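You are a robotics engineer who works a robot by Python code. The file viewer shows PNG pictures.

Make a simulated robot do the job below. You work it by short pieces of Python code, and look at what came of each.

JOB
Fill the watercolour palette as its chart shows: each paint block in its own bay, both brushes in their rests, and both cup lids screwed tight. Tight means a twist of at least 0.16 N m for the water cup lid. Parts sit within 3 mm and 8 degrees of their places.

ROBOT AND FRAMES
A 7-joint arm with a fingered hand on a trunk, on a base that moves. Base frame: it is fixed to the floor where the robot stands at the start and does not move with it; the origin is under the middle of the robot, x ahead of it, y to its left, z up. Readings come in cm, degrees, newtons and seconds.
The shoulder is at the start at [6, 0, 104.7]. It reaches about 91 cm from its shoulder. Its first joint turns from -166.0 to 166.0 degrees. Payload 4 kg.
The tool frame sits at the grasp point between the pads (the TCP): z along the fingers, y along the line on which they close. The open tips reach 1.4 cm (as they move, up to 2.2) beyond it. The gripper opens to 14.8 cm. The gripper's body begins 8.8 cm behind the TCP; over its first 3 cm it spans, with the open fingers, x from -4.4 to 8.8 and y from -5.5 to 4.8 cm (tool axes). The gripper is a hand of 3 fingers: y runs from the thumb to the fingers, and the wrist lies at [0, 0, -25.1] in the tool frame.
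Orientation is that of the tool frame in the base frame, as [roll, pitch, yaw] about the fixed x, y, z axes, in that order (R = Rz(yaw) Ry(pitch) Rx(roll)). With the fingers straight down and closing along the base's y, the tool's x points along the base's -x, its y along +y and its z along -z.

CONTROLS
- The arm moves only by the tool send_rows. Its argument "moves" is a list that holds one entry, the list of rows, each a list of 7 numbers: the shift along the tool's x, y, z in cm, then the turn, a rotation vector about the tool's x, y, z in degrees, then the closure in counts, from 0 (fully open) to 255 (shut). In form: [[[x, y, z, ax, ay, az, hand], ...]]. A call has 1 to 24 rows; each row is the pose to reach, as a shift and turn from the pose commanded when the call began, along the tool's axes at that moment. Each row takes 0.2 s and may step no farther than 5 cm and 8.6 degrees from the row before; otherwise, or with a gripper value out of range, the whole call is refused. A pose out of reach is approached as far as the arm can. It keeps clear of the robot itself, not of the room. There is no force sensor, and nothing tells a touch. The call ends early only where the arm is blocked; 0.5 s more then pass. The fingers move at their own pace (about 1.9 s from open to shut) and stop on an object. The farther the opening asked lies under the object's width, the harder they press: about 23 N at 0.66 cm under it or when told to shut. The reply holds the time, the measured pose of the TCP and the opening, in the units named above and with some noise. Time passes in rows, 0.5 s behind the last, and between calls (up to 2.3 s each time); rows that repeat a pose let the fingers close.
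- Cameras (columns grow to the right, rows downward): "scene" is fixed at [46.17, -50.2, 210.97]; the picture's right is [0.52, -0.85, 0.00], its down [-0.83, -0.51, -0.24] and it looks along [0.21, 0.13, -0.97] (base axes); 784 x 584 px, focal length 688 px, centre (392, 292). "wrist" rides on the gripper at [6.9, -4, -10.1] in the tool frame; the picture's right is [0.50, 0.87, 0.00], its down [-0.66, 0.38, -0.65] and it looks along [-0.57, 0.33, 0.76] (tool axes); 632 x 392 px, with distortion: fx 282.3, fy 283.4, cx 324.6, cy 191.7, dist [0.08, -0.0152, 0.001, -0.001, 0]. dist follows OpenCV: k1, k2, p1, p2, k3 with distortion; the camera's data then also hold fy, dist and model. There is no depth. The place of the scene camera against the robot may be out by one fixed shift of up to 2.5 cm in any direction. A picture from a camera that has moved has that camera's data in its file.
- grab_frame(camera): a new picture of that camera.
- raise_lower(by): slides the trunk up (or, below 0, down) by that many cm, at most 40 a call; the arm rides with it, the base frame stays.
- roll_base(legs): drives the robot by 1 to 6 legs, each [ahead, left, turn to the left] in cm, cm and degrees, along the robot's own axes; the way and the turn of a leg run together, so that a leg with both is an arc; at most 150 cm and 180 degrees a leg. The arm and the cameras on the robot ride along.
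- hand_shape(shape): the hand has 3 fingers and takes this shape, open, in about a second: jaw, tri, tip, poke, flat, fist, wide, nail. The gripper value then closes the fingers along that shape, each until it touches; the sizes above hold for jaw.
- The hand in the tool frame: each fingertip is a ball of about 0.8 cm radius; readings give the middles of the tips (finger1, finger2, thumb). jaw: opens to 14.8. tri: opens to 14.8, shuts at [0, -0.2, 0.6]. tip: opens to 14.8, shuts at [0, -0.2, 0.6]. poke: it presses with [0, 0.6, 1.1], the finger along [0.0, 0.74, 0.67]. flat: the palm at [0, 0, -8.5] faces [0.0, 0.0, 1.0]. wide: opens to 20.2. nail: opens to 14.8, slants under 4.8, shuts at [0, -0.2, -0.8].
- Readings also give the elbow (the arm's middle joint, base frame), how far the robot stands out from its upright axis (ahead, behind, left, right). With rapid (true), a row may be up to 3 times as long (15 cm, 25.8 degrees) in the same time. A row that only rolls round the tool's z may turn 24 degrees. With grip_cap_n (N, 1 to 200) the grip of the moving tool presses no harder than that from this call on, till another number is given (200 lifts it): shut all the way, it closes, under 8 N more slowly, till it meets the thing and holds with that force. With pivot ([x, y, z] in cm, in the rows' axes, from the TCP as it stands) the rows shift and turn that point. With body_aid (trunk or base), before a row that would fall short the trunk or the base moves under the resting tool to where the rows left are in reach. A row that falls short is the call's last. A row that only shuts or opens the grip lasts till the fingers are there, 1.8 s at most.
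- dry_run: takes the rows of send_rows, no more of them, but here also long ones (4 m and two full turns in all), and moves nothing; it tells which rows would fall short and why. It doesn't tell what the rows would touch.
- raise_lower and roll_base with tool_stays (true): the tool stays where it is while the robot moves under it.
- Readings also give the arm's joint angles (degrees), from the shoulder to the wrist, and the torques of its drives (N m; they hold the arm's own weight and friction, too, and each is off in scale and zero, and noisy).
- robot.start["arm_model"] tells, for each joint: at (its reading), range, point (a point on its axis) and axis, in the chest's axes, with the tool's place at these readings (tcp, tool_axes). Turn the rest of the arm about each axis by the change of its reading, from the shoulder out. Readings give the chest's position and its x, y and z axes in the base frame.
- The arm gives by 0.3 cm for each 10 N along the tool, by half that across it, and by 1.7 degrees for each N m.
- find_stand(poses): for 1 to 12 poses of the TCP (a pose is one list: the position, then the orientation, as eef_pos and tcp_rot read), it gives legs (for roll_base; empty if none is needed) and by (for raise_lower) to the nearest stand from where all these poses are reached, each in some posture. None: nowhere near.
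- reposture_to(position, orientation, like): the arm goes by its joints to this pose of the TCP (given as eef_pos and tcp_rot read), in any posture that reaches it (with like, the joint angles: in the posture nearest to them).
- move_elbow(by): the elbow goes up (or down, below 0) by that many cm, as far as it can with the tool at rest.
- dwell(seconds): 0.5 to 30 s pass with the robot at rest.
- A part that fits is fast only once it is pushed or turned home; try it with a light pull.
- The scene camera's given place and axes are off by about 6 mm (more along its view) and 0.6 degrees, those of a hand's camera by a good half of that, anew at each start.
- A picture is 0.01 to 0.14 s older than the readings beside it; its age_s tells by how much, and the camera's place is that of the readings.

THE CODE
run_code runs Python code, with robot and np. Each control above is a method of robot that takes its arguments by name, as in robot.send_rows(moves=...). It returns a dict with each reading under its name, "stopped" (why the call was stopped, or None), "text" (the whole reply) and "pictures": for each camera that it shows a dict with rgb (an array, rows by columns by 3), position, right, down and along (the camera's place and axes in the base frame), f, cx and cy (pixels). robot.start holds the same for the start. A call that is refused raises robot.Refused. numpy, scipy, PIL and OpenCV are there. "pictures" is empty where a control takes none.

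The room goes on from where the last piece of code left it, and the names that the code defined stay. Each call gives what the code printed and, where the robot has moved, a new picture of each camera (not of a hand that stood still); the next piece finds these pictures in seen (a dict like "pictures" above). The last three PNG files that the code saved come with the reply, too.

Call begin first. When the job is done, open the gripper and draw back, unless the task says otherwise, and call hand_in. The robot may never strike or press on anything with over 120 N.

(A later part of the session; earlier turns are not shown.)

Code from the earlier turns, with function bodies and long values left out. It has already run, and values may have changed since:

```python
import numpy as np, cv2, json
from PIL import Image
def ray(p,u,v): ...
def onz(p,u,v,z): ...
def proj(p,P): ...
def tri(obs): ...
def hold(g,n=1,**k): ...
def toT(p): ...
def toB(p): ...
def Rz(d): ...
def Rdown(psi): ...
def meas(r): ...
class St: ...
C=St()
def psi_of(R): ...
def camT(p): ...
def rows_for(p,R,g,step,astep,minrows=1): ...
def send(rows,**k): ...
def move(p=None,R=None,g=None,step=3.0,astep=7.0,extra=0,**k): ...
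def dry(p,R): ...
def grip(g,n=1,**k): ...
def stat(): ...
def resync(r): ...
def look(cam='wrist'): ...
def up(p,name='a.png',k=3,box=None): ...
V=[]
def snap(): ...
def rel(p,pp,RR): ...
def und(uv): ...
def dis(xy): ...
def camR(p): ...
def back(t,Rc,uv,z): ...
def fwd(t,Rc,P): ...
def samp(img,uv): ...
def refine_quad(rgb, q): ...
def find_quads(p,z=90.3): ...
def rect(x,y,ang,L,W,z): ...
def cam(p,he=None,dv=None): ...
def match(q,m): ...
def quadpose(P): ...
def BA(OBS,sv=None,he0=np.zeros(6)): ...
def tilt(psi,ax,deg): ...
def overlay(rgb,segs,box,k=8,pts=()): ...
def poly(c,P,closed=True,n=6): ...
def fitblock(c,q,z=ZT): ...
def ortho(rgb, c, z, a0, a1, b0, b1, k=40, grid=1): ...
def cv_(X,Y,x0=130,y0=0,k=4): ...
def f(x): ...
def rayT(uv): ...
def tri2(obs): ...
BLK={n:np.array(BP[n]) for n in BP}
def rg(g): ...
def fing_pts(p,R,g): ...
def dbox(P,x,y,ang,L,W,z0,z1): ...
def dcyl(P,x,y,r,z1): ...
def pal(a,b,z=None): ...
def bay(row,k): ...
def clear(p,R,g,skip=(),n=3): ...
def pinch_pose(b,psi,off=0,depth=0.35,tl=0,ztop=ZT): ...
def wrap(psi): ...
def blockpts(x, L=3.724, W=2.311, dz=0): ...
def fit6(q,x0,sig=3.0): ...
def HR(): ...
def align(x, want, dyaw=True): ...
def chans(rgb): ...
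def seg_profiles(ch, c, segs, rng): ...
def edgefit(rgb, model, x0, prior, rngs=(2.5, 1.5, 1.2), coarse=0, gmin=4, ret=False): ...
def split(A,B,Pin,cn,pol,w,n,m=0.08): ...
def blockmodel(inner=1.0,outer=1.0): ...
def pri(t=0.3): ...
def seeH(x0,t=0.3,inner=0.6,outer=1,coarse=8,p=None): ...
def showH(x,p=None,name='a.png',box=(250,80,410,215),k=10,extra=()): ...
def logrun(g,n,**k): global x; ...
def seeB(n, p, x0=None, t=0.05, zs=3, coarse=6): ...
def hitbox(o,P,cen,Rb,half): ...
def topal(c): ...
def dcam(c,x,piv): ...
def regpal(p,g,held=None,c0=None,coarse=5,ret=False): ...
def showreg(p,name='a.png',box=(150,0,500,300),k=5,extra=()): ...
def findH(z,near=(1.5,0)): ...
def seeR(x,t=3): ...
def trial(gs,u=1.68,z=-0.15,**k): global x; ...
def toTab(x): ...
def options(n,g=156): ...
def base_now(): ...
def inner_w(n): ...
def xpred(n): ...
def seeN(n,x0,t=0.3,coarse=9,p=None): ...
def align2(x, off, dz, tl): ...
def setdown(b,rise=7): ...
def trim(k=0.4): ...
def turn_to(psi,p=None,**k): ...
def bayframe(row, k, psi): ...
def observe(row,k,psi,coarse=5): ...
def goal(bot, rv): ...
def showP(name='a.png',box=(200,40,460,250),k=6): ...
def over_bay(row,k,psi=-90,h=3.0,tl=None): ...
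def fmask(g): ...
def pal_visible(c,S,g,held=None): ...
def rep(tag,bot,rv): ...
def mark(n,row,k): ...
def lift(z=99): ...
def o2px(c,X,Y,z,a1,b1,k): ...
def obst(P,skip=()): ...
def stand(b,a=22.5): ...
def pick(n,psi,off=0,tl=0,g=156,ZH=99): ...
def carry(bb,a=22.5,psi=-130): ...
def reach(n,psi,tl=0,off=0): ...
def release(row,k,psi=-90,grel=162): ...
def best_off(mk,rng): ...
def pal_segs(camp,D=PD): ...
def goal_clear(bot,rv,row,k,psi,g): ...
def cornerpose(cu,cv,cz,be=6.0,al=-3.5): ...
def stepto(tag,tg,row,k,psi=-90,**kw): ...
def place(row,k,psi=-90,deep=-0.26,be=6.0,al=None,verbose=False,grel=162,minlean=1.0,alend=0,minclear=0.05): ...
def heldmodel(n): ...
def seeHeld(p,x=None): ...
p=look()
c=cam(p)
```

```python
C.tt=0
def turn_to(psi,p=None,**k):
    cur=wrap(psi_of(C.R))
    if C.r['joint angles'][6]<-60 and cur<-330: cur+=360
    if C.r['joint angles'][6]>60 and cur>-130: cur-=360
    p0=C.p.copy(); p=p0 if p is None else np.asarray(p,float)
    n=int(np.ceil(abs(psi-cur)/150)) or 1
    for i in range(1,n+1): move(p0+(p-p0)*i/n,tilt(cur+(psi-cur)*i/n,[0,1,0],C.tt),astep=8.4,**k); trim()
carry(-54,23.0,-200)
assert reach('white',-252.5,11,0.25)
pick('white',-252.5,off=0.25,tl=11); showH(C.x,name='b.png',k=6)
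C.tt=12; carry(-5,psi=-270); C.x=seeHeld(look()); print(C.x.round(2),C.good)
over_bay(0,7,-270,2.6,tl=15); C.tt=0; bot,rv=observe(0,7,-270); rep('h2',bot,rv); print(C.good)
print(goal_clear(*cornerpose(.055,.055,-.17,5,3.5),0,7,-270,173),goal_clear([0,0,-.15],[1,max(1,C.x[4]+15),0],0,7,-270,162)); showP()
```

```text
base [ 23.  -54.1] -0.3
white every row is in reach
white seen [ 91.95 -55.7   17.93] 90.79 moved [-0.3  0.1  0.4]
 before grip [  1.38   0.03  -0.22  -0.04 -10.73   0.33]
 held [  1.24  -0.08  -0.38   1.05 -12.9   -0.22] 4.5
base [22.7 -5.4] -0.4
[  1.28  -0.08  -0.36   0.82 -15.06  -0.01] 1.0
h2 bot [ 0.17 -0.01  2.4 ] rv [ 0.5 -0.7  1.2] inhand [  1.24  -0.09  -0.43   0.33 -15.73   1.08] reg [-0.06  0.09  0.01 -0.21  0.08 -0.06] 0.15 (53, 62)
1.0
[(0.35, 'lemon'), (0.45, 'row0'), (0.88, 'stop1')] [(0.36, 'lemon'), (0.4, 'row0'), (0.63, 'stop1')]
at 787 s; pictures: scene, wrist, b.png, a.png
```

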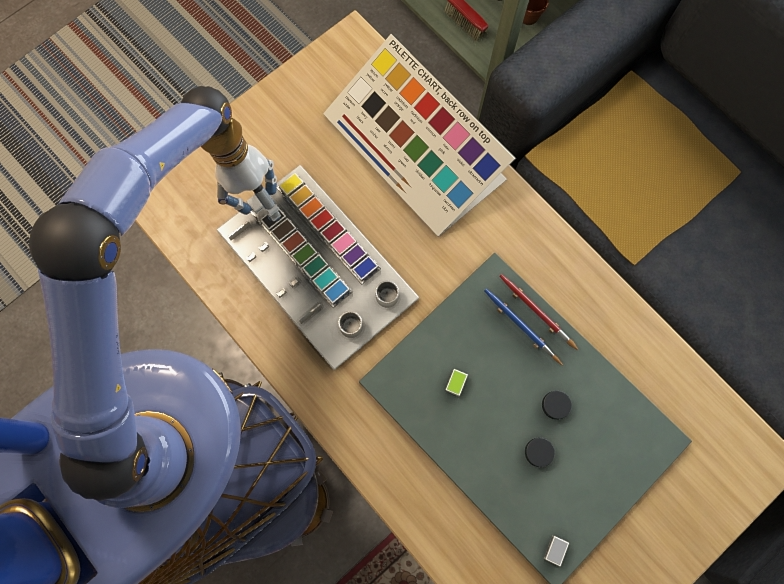

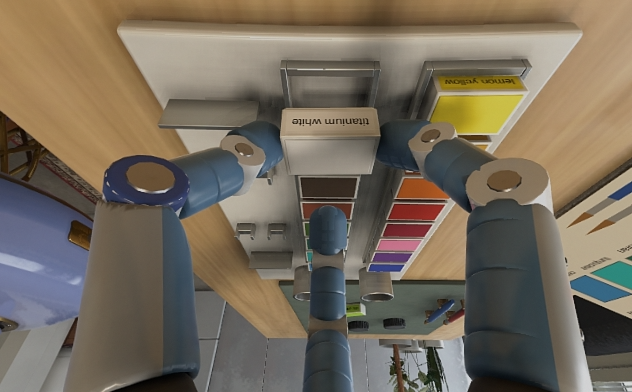

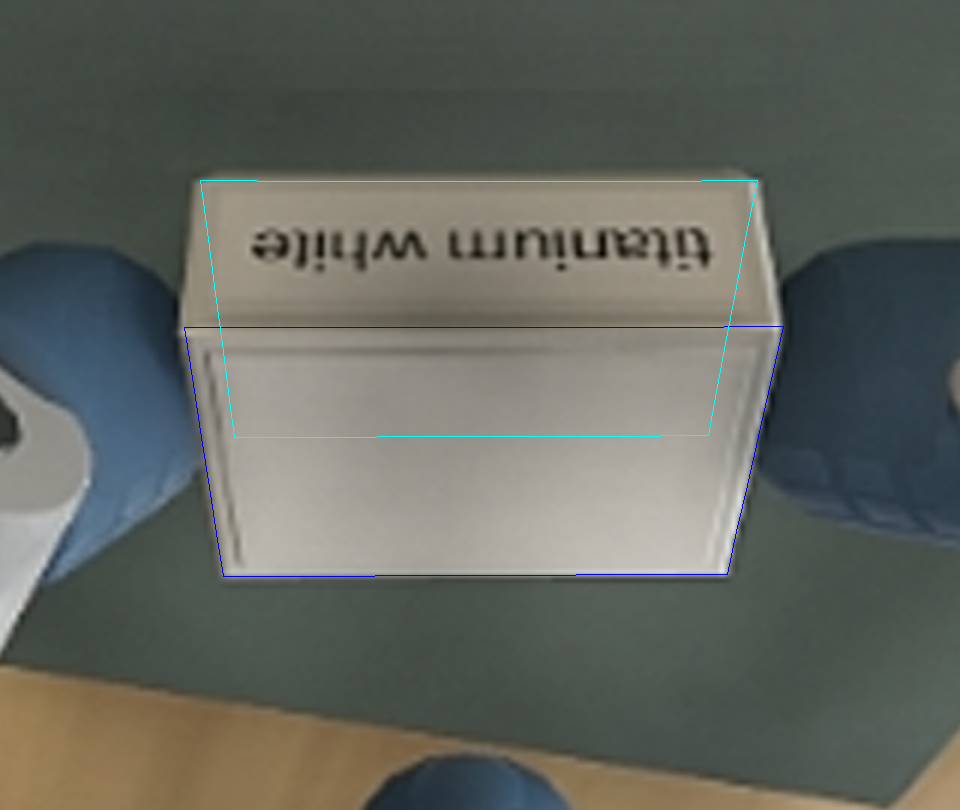

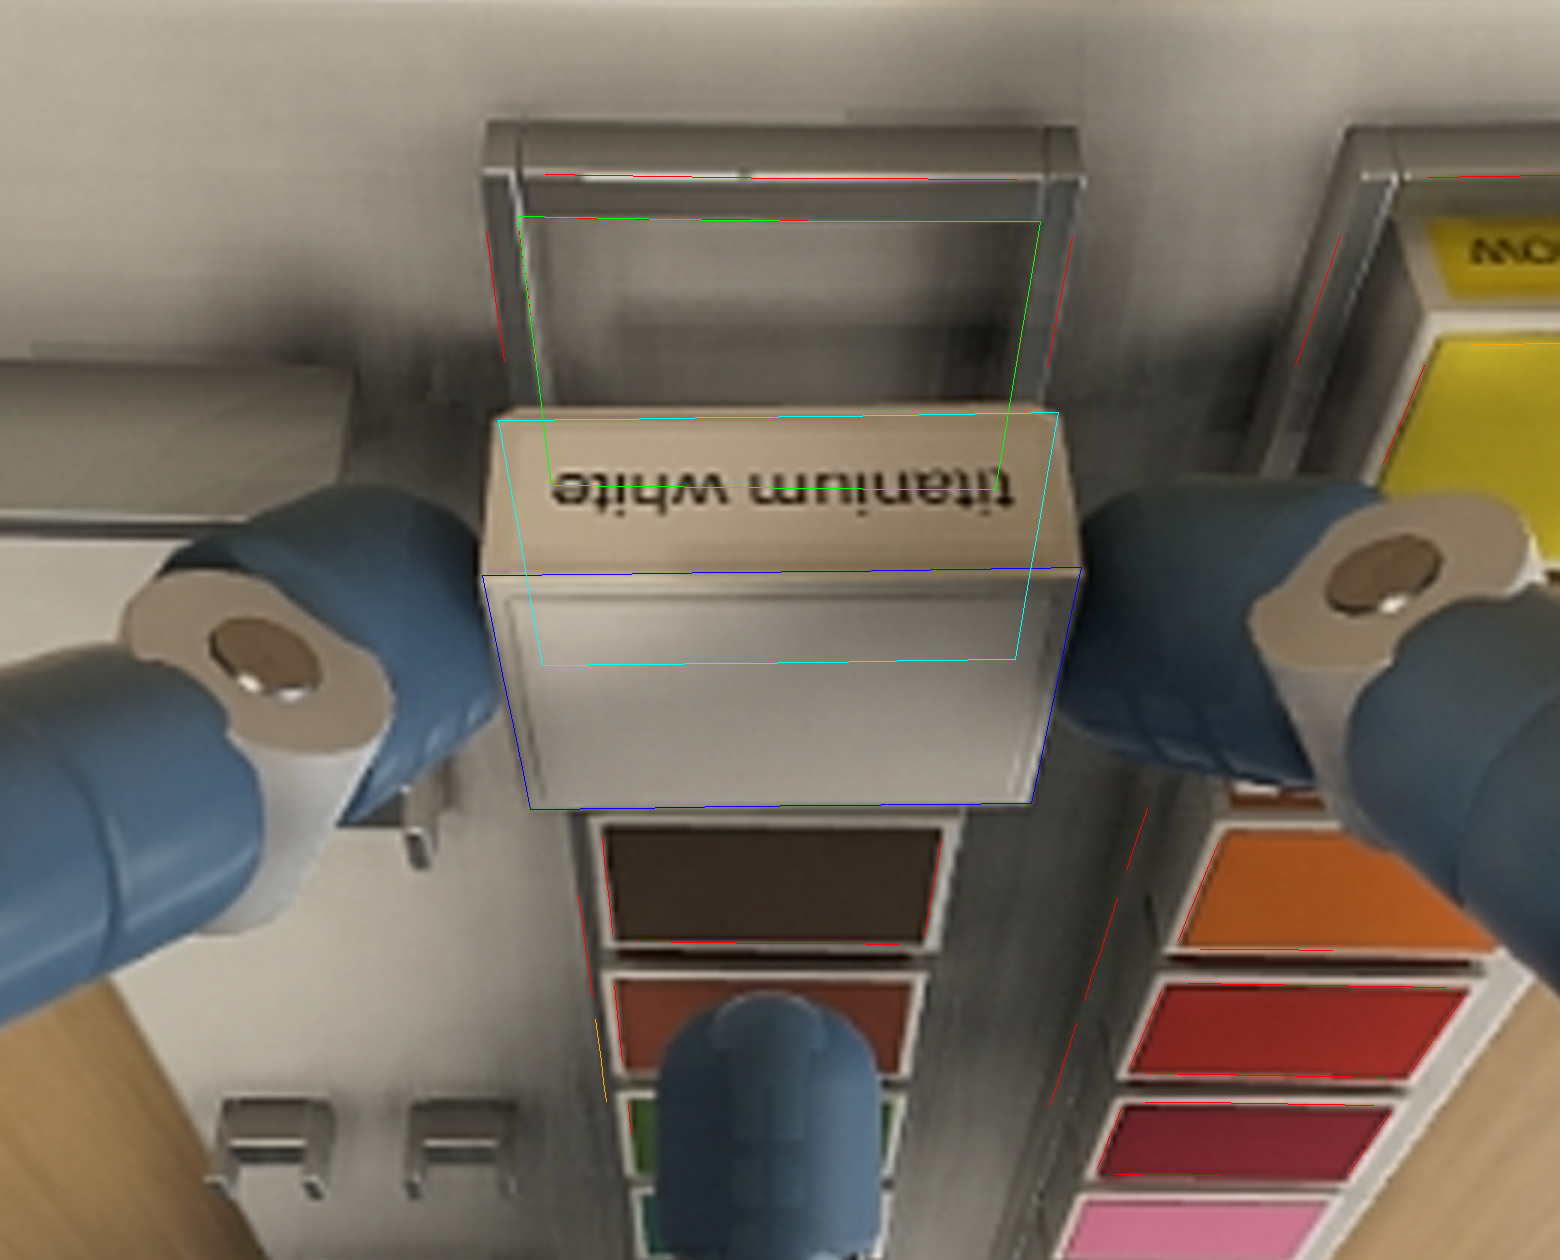

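```python
be,al=5.0,3.5
stepto('h.6',cornerpose(-.08,-.08,0.6,be,al),0,7,-270,step=0.8)
for it in range(3):
    tg=cornerpose(-.08,-.08,0.18,be,al); bot,rv=stepto('h.2',tg,0,7,-270,step=0.4)
    if np.abs(bot-tg[0])[:2].max()<0.09 and abs(rv[2])<0.7: break
stepto('dip',cornerpose(-.08,-.08,-0.12,be,al),0,7,-270,step=0.25)
stepto('slide',cornerpose(.055,.055,-0.17,be,al),0,7,-270,step=0.15)
bot,rv=stepto('level',([.035,-.035,-.16],[0.5,max(1,C.x[4]+14.5),0]),0,7,-270,step=0.15,astep=2); showP()
```

```text
h.6 bot [-0.15  0.21  0.75] rv [ 4.2  5.2 -1. ] inhand [  1.2   -0.11  -0.48   1.52 -15.65   0.2 ] reg [ 0.07  0.15 -0.09 -0.05  0.   -0.04] 0.17 (51, 58)
 h.2 bot [0.02 0.05 0.48] rv [ 3.8  5.  -0.3] inhand [  1.2   -0.11  -0.48   1.54 -15.86   0.14] reg [ 0.06  0.08  0.05 -0.14 -0.02 -0.08] 0.19 (51, 56)
 h.2 bot [-0.03  0.11  0.43] rv [ 3.7  5.  -0.3] inhand [  1.19  -0.11  -0.48   1.51 -15.84   0.16] reg [-0.14  0.12 -0.02 -0.23 -0.   -0.27] 0.19 (46, 54)
 dip bot [-0.06 -0.07  0.14] rv [2.8 4.5 0.2] inhand [  1.2   -0.11  -0.47   1.44 -16.1    0.13] reg [-0.1   0.18  0.07 -0.04 -0.06 -0.1 ] 0.26 (50, 58)
 slide bot [ 0.01 -0.11  0.08] rv [ 2.6  2.7 -0.7] inhand [  1.11  -0.04  -0.45   0.4  -18.36  -0.93] reg [-0.06  0.1  -0.02 -0.01 -0.02 -0.15] 0.15 (45, 54)
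 level bot [-0.37  0.   -0.19] rv [ 0.6  3.1 -0.6] inhand [  0.83  -0.09  -0.55   0.44 -16.25  -1.33] reg [-0.04  0.15 -0.05  0.02 -0.06 -0.16] 0.18 (49, 55)
at 791 s; pictures: scene, wrist, a.png
```

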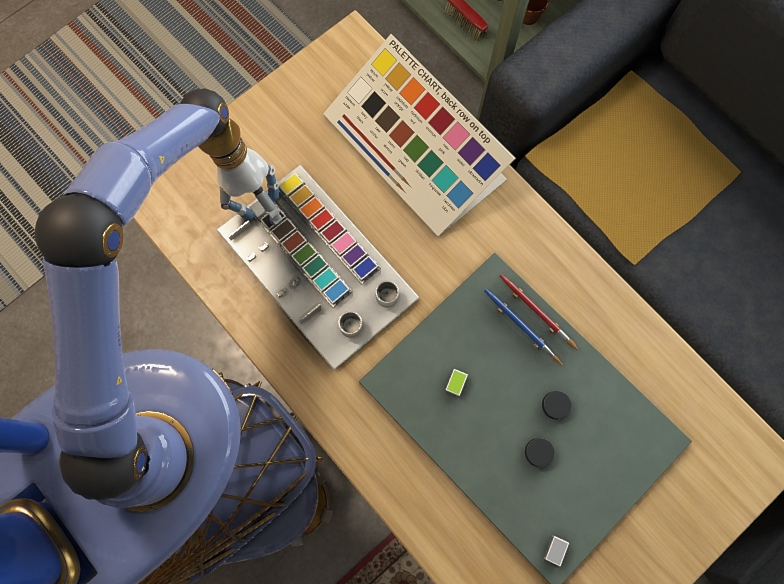

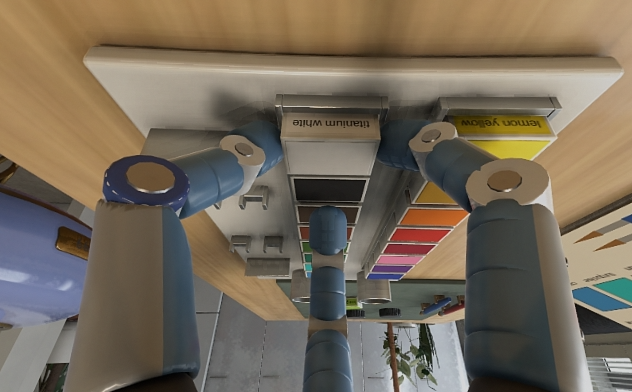

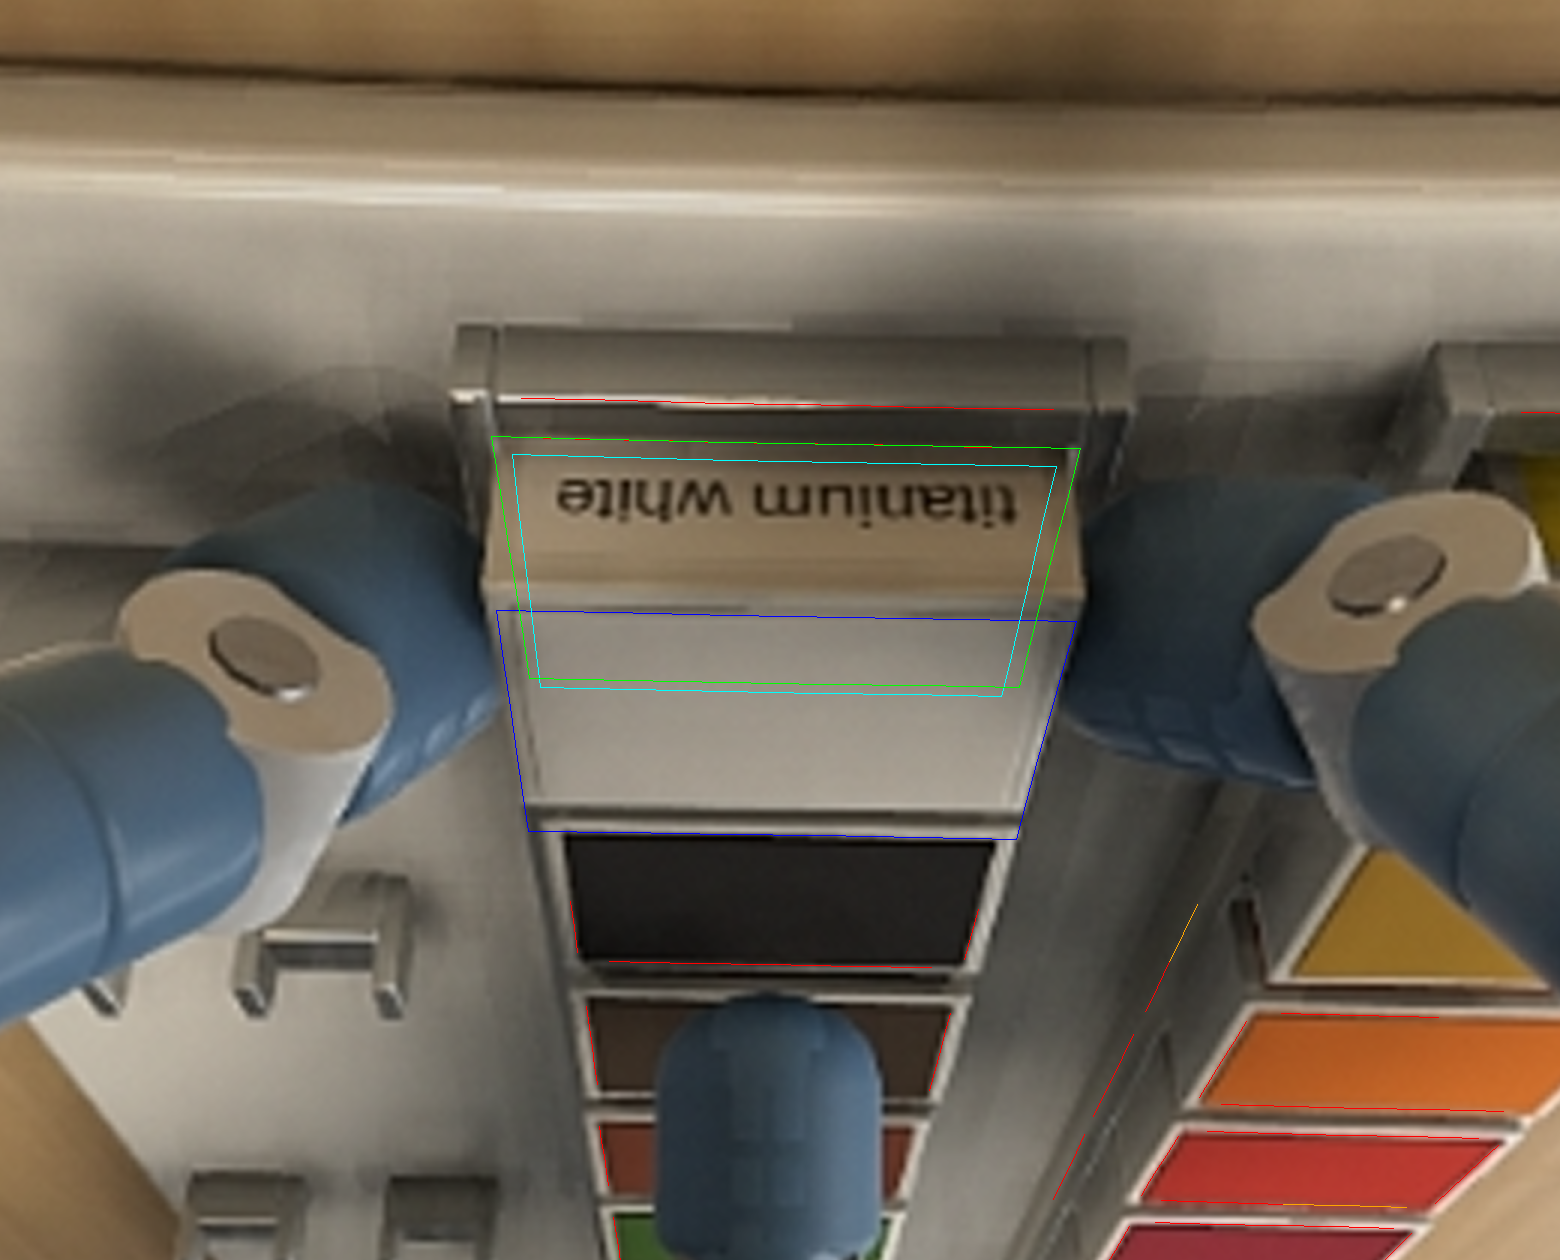

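```python
_seeHeld=seeHeld
def seeHeld(p,x=None):
    if C.n!='white': return _seeHeld(p,x)
    x=C.x if x is None else x
    o=edgefit(p['rgb'],heldmodel('white'),np.array(x,float),np.array([.3,.3,.2,2,4,4.]),rngs=(2,1.5,1.2),coarse=0,ret=True)
    C.good=np.sum(np.abs(o[1])<0.7)/16; return o[0]
C.x=np.array([1.15,-0.06,-0.46,0.6,-17,-1.2]); bot,rv=observe(0,7,-270); rep('now',bot,rv); print(C.good); showP()
```

```text
now bot [ 0.03  0.   -0.2 ] rv [ 0.7  1.5 -0.5] inhand [  1.16  -0.09  -0.44   0.56 -17.76  -1.16] reg [-0.04  0.16 -0.05  0.02 -0.12 -0.19] 0.14 (47, 53)
0.875
at 791 s; pictures: a.png
```

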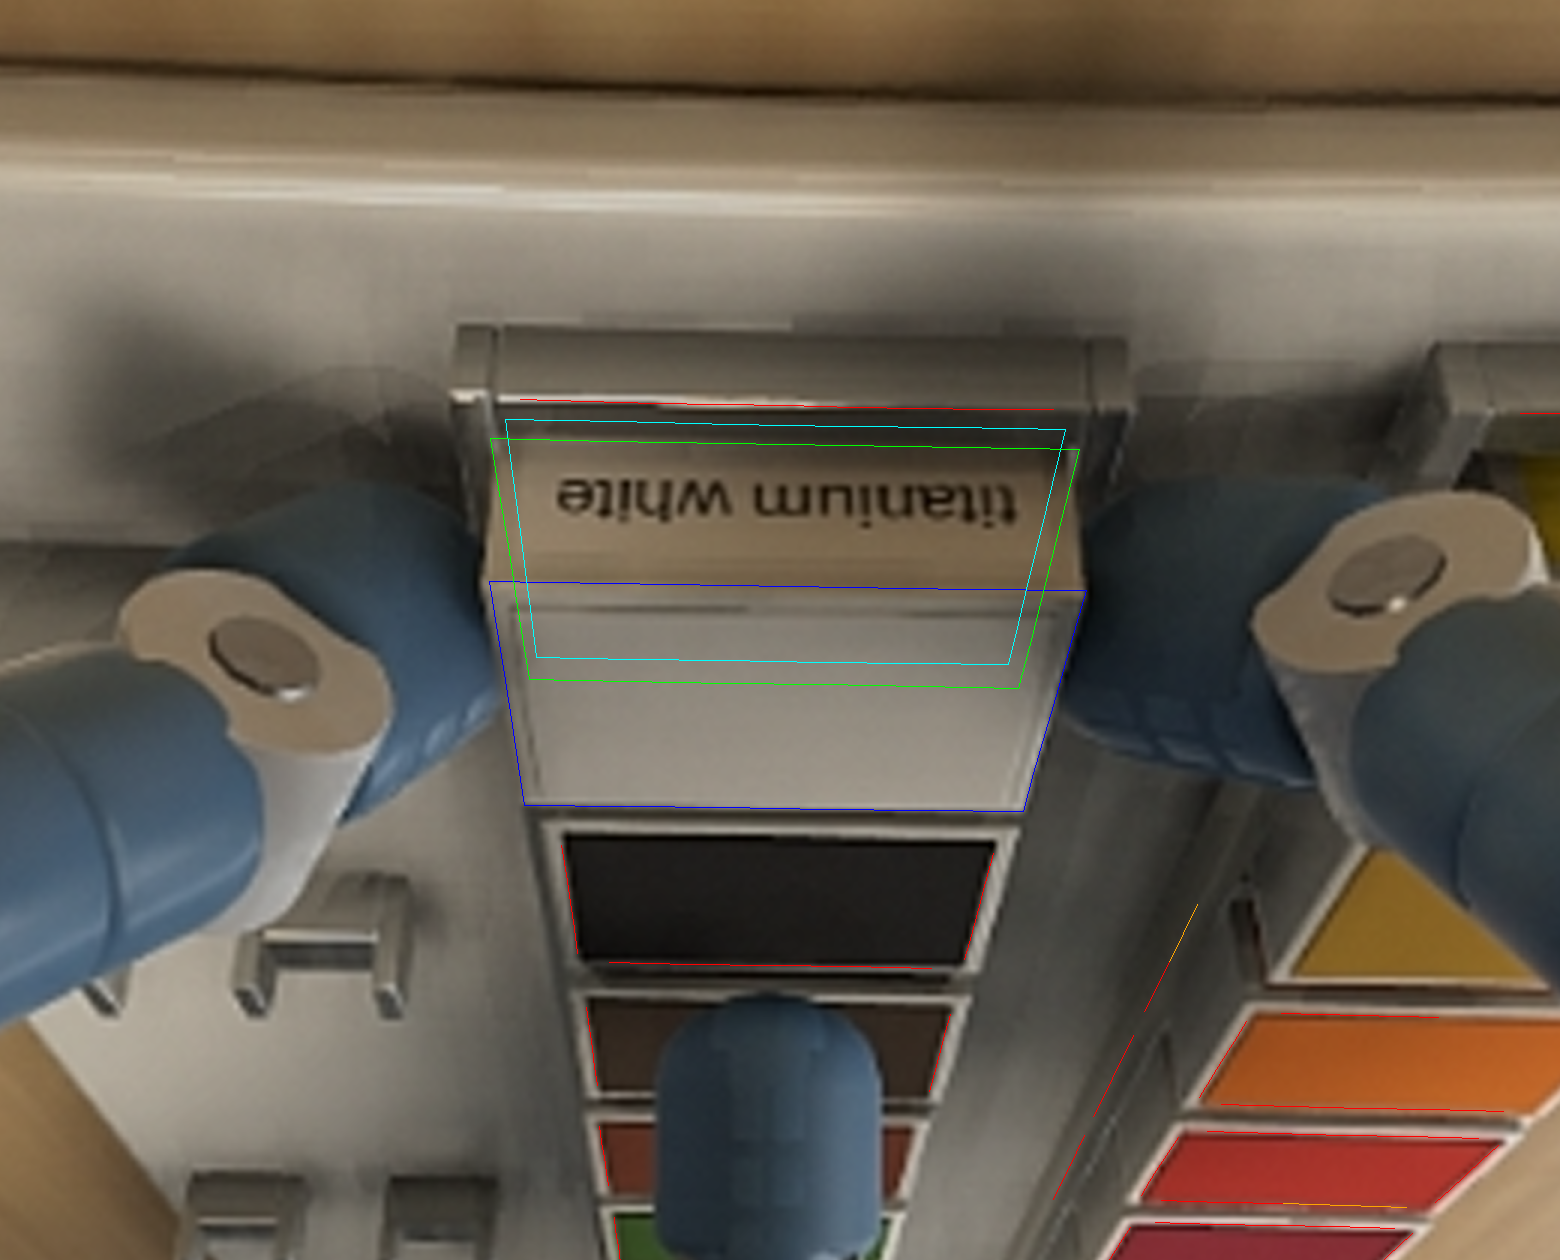

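```python
release(0,7,-270)
n4=len(V); CP={}
def psnap():
    C.r=robot.dwell(seconds=0.5); p=snap()
    try:
        c,xx,e,n,ns=regpal(p,C.g); CP[len(V)-1]=c; print(len(V)-1,xx.round(2),round(e,2),n,ns)
    except Exception as ex: print('reg failed',ex)
    return p
for pp,ps in [([66,12,98],-270),([66,3,98],-270),([74,-8,100],-270),([74,-9,100],-180),([68,6,98],-180),([65,-2,98],-90),([65,8,97],-90),([74,-13,101],-90)]:
    turn_to(ps,[pp[0],pp[1],max(pp[2],100)],g=0); move(pp,ps); psnap()
ims=[p['rgb'] for p in V[n4:]]+[V[n4]['rgb']*0]
Image.fromarray(np.vstack([np.hstack(ims[i:i+3]) for i in(0,3,6)])).save('a.png')
```

```text
released bot [ 0.16  0.02 -0.3 ] rv [ 0.6  0.8 -0.7] inhand [  1.31  -0.09  -0.51   0.34 -18.49  -1.47] reg [-0.05  0.14 -0.05  0.01  0.08 -0.08] 0.14 (48, 52)
38 [ 0.02  0.12 -0.01 -0.11 -0.01 -0.18] 0.24 78 86
39 [ 0.1   0.02  0.01 -0.08  0.2  -0.18] 0.19 65 72
40 [ 0.04 -0.03  0.1   0.   -0.04  0.21] 0.17 16 16
41 [ 0.04 -0.02  0.08  0.02  0.18  0.06] 0.28 76 77
42 [-0.08 -0.05  0.07 -0.03  0.38 -0.08] 0.17 149 156
43 [ 0.03 -0.12  0.15  0.05  0.    0.19] 0.17 70 71
44 [ 0.   -0.07  0.07 -0.12  0.24 -0.09] 0.12 71 73
45 [ 0.1   0.06 -0.02 -0.01 -0.05  0.36] 0.13 17 18
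at 819 s; pictures: scene, wrist, white.png, a.png
```

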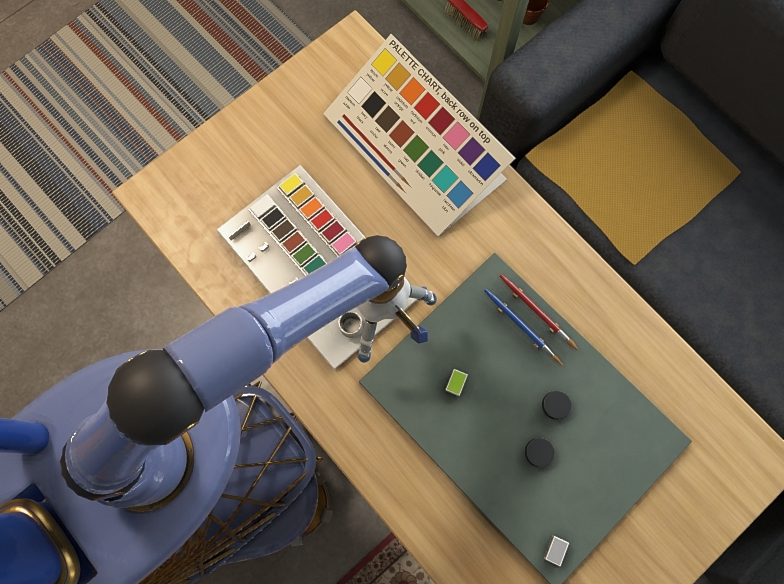

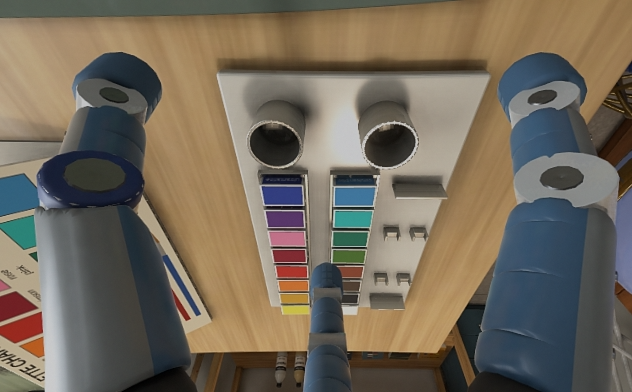

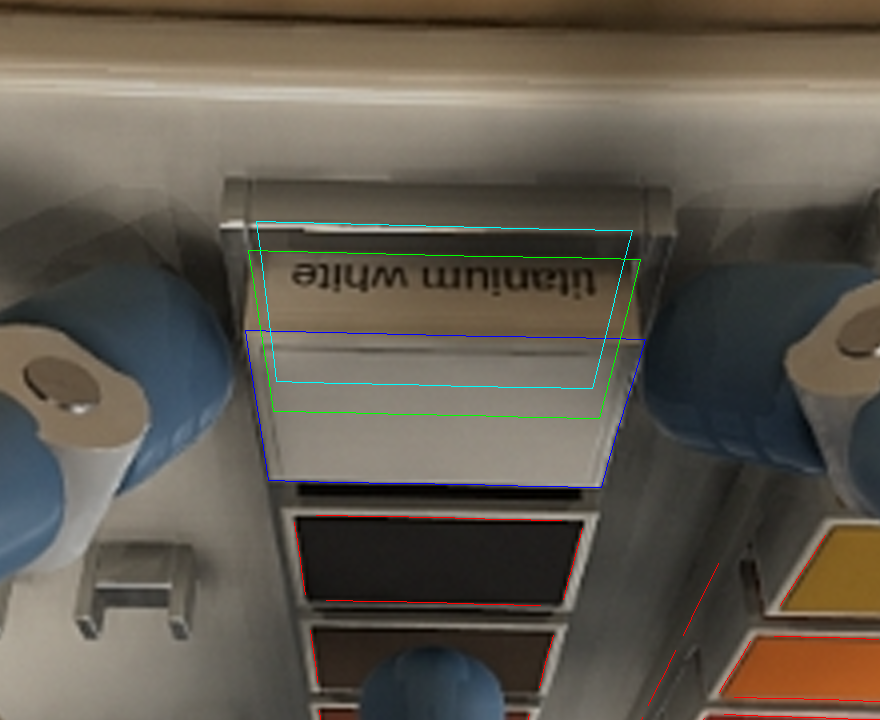

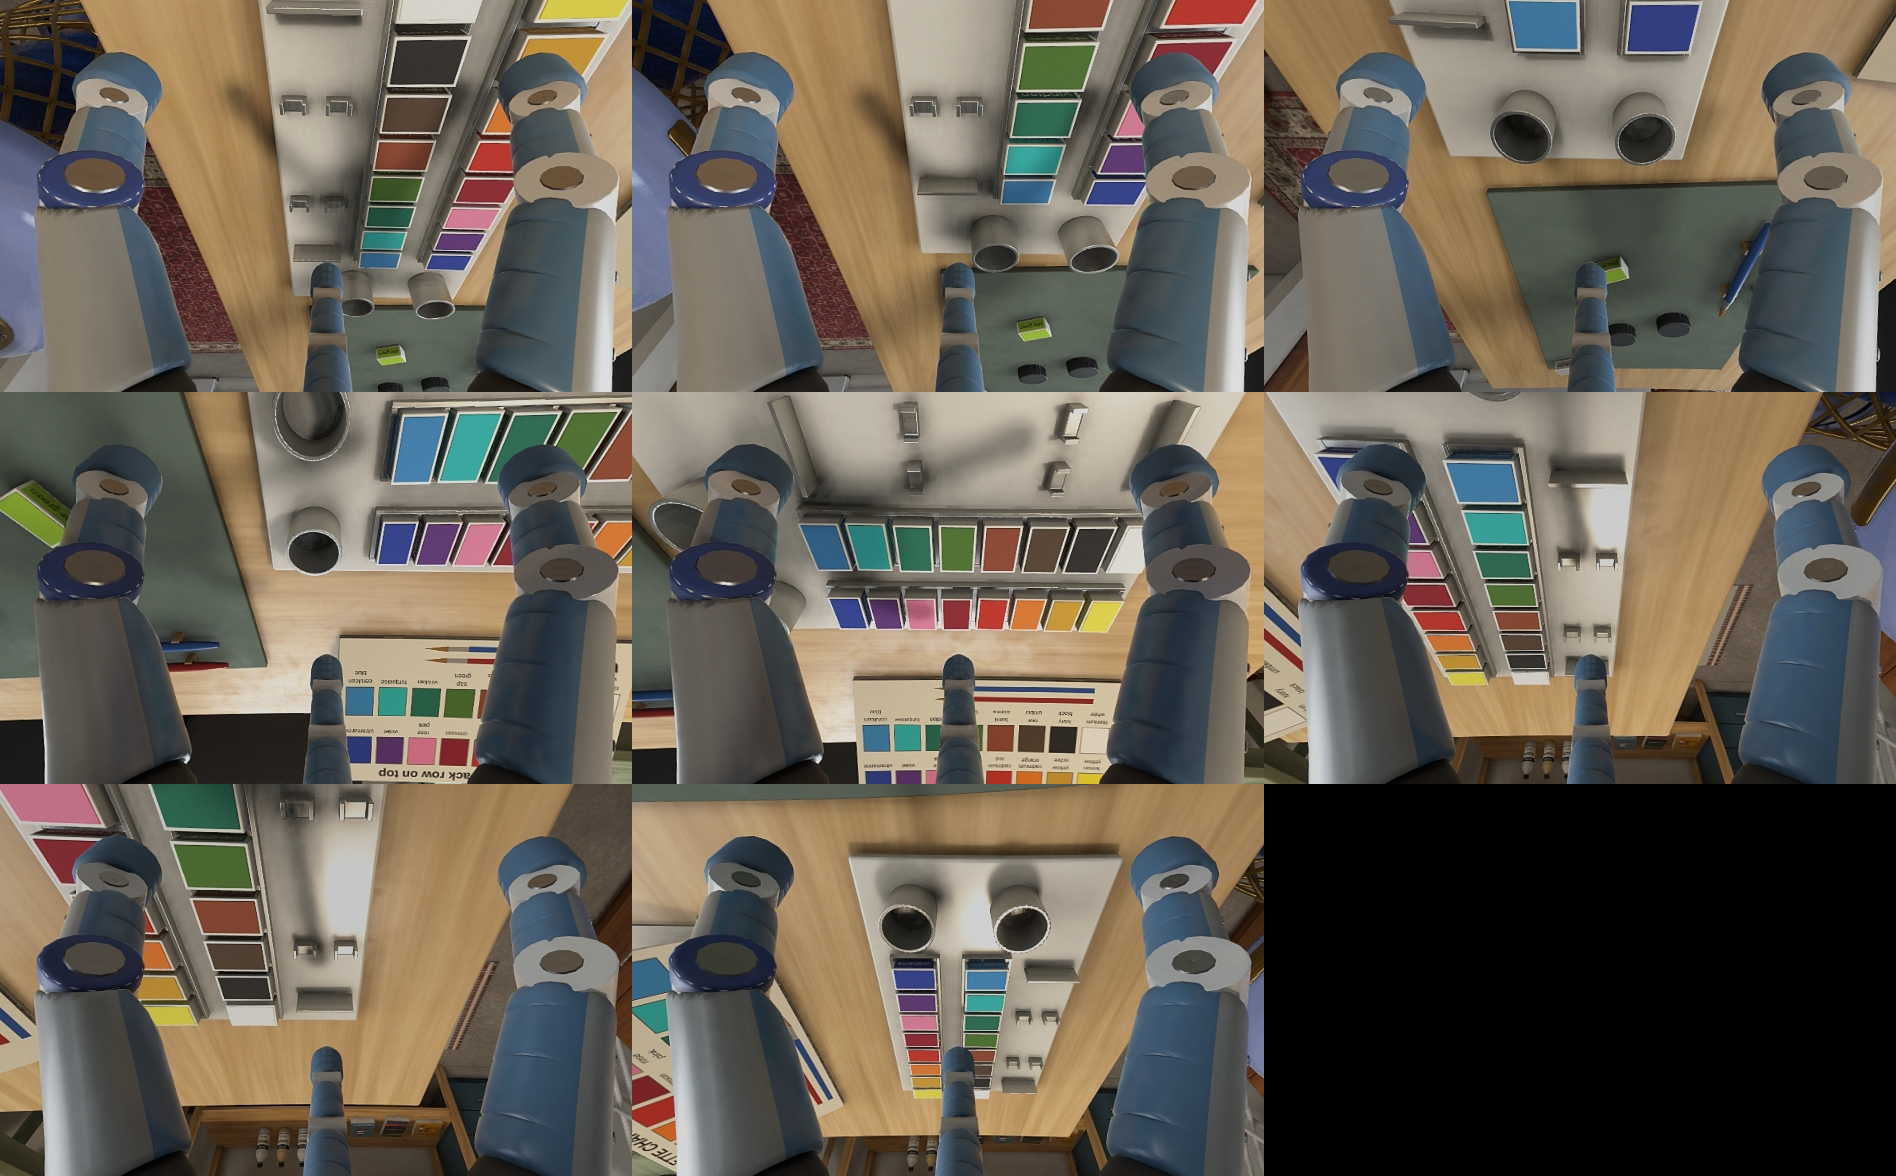

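```python
a=overlay(V[44]['rgb'],[],(270,0,390,50),14); b=overlay(V[44]['rgb'],[],(280,145,380,235),14)
im=Image.new('RGB',(1680,1960)); im.paste(a,(0,0)); im.paste(b,(0,700)); im.save('a.png')
a=overlay(V[38]['rgb'],[],(260,0,380,130),12); a.save('b.png')
overlay(V[42]['rgb'],[],(120,0,590,115),4).save('c.png')
```

```text
at 819 s; pictures: a.png, b.png, c.png
```

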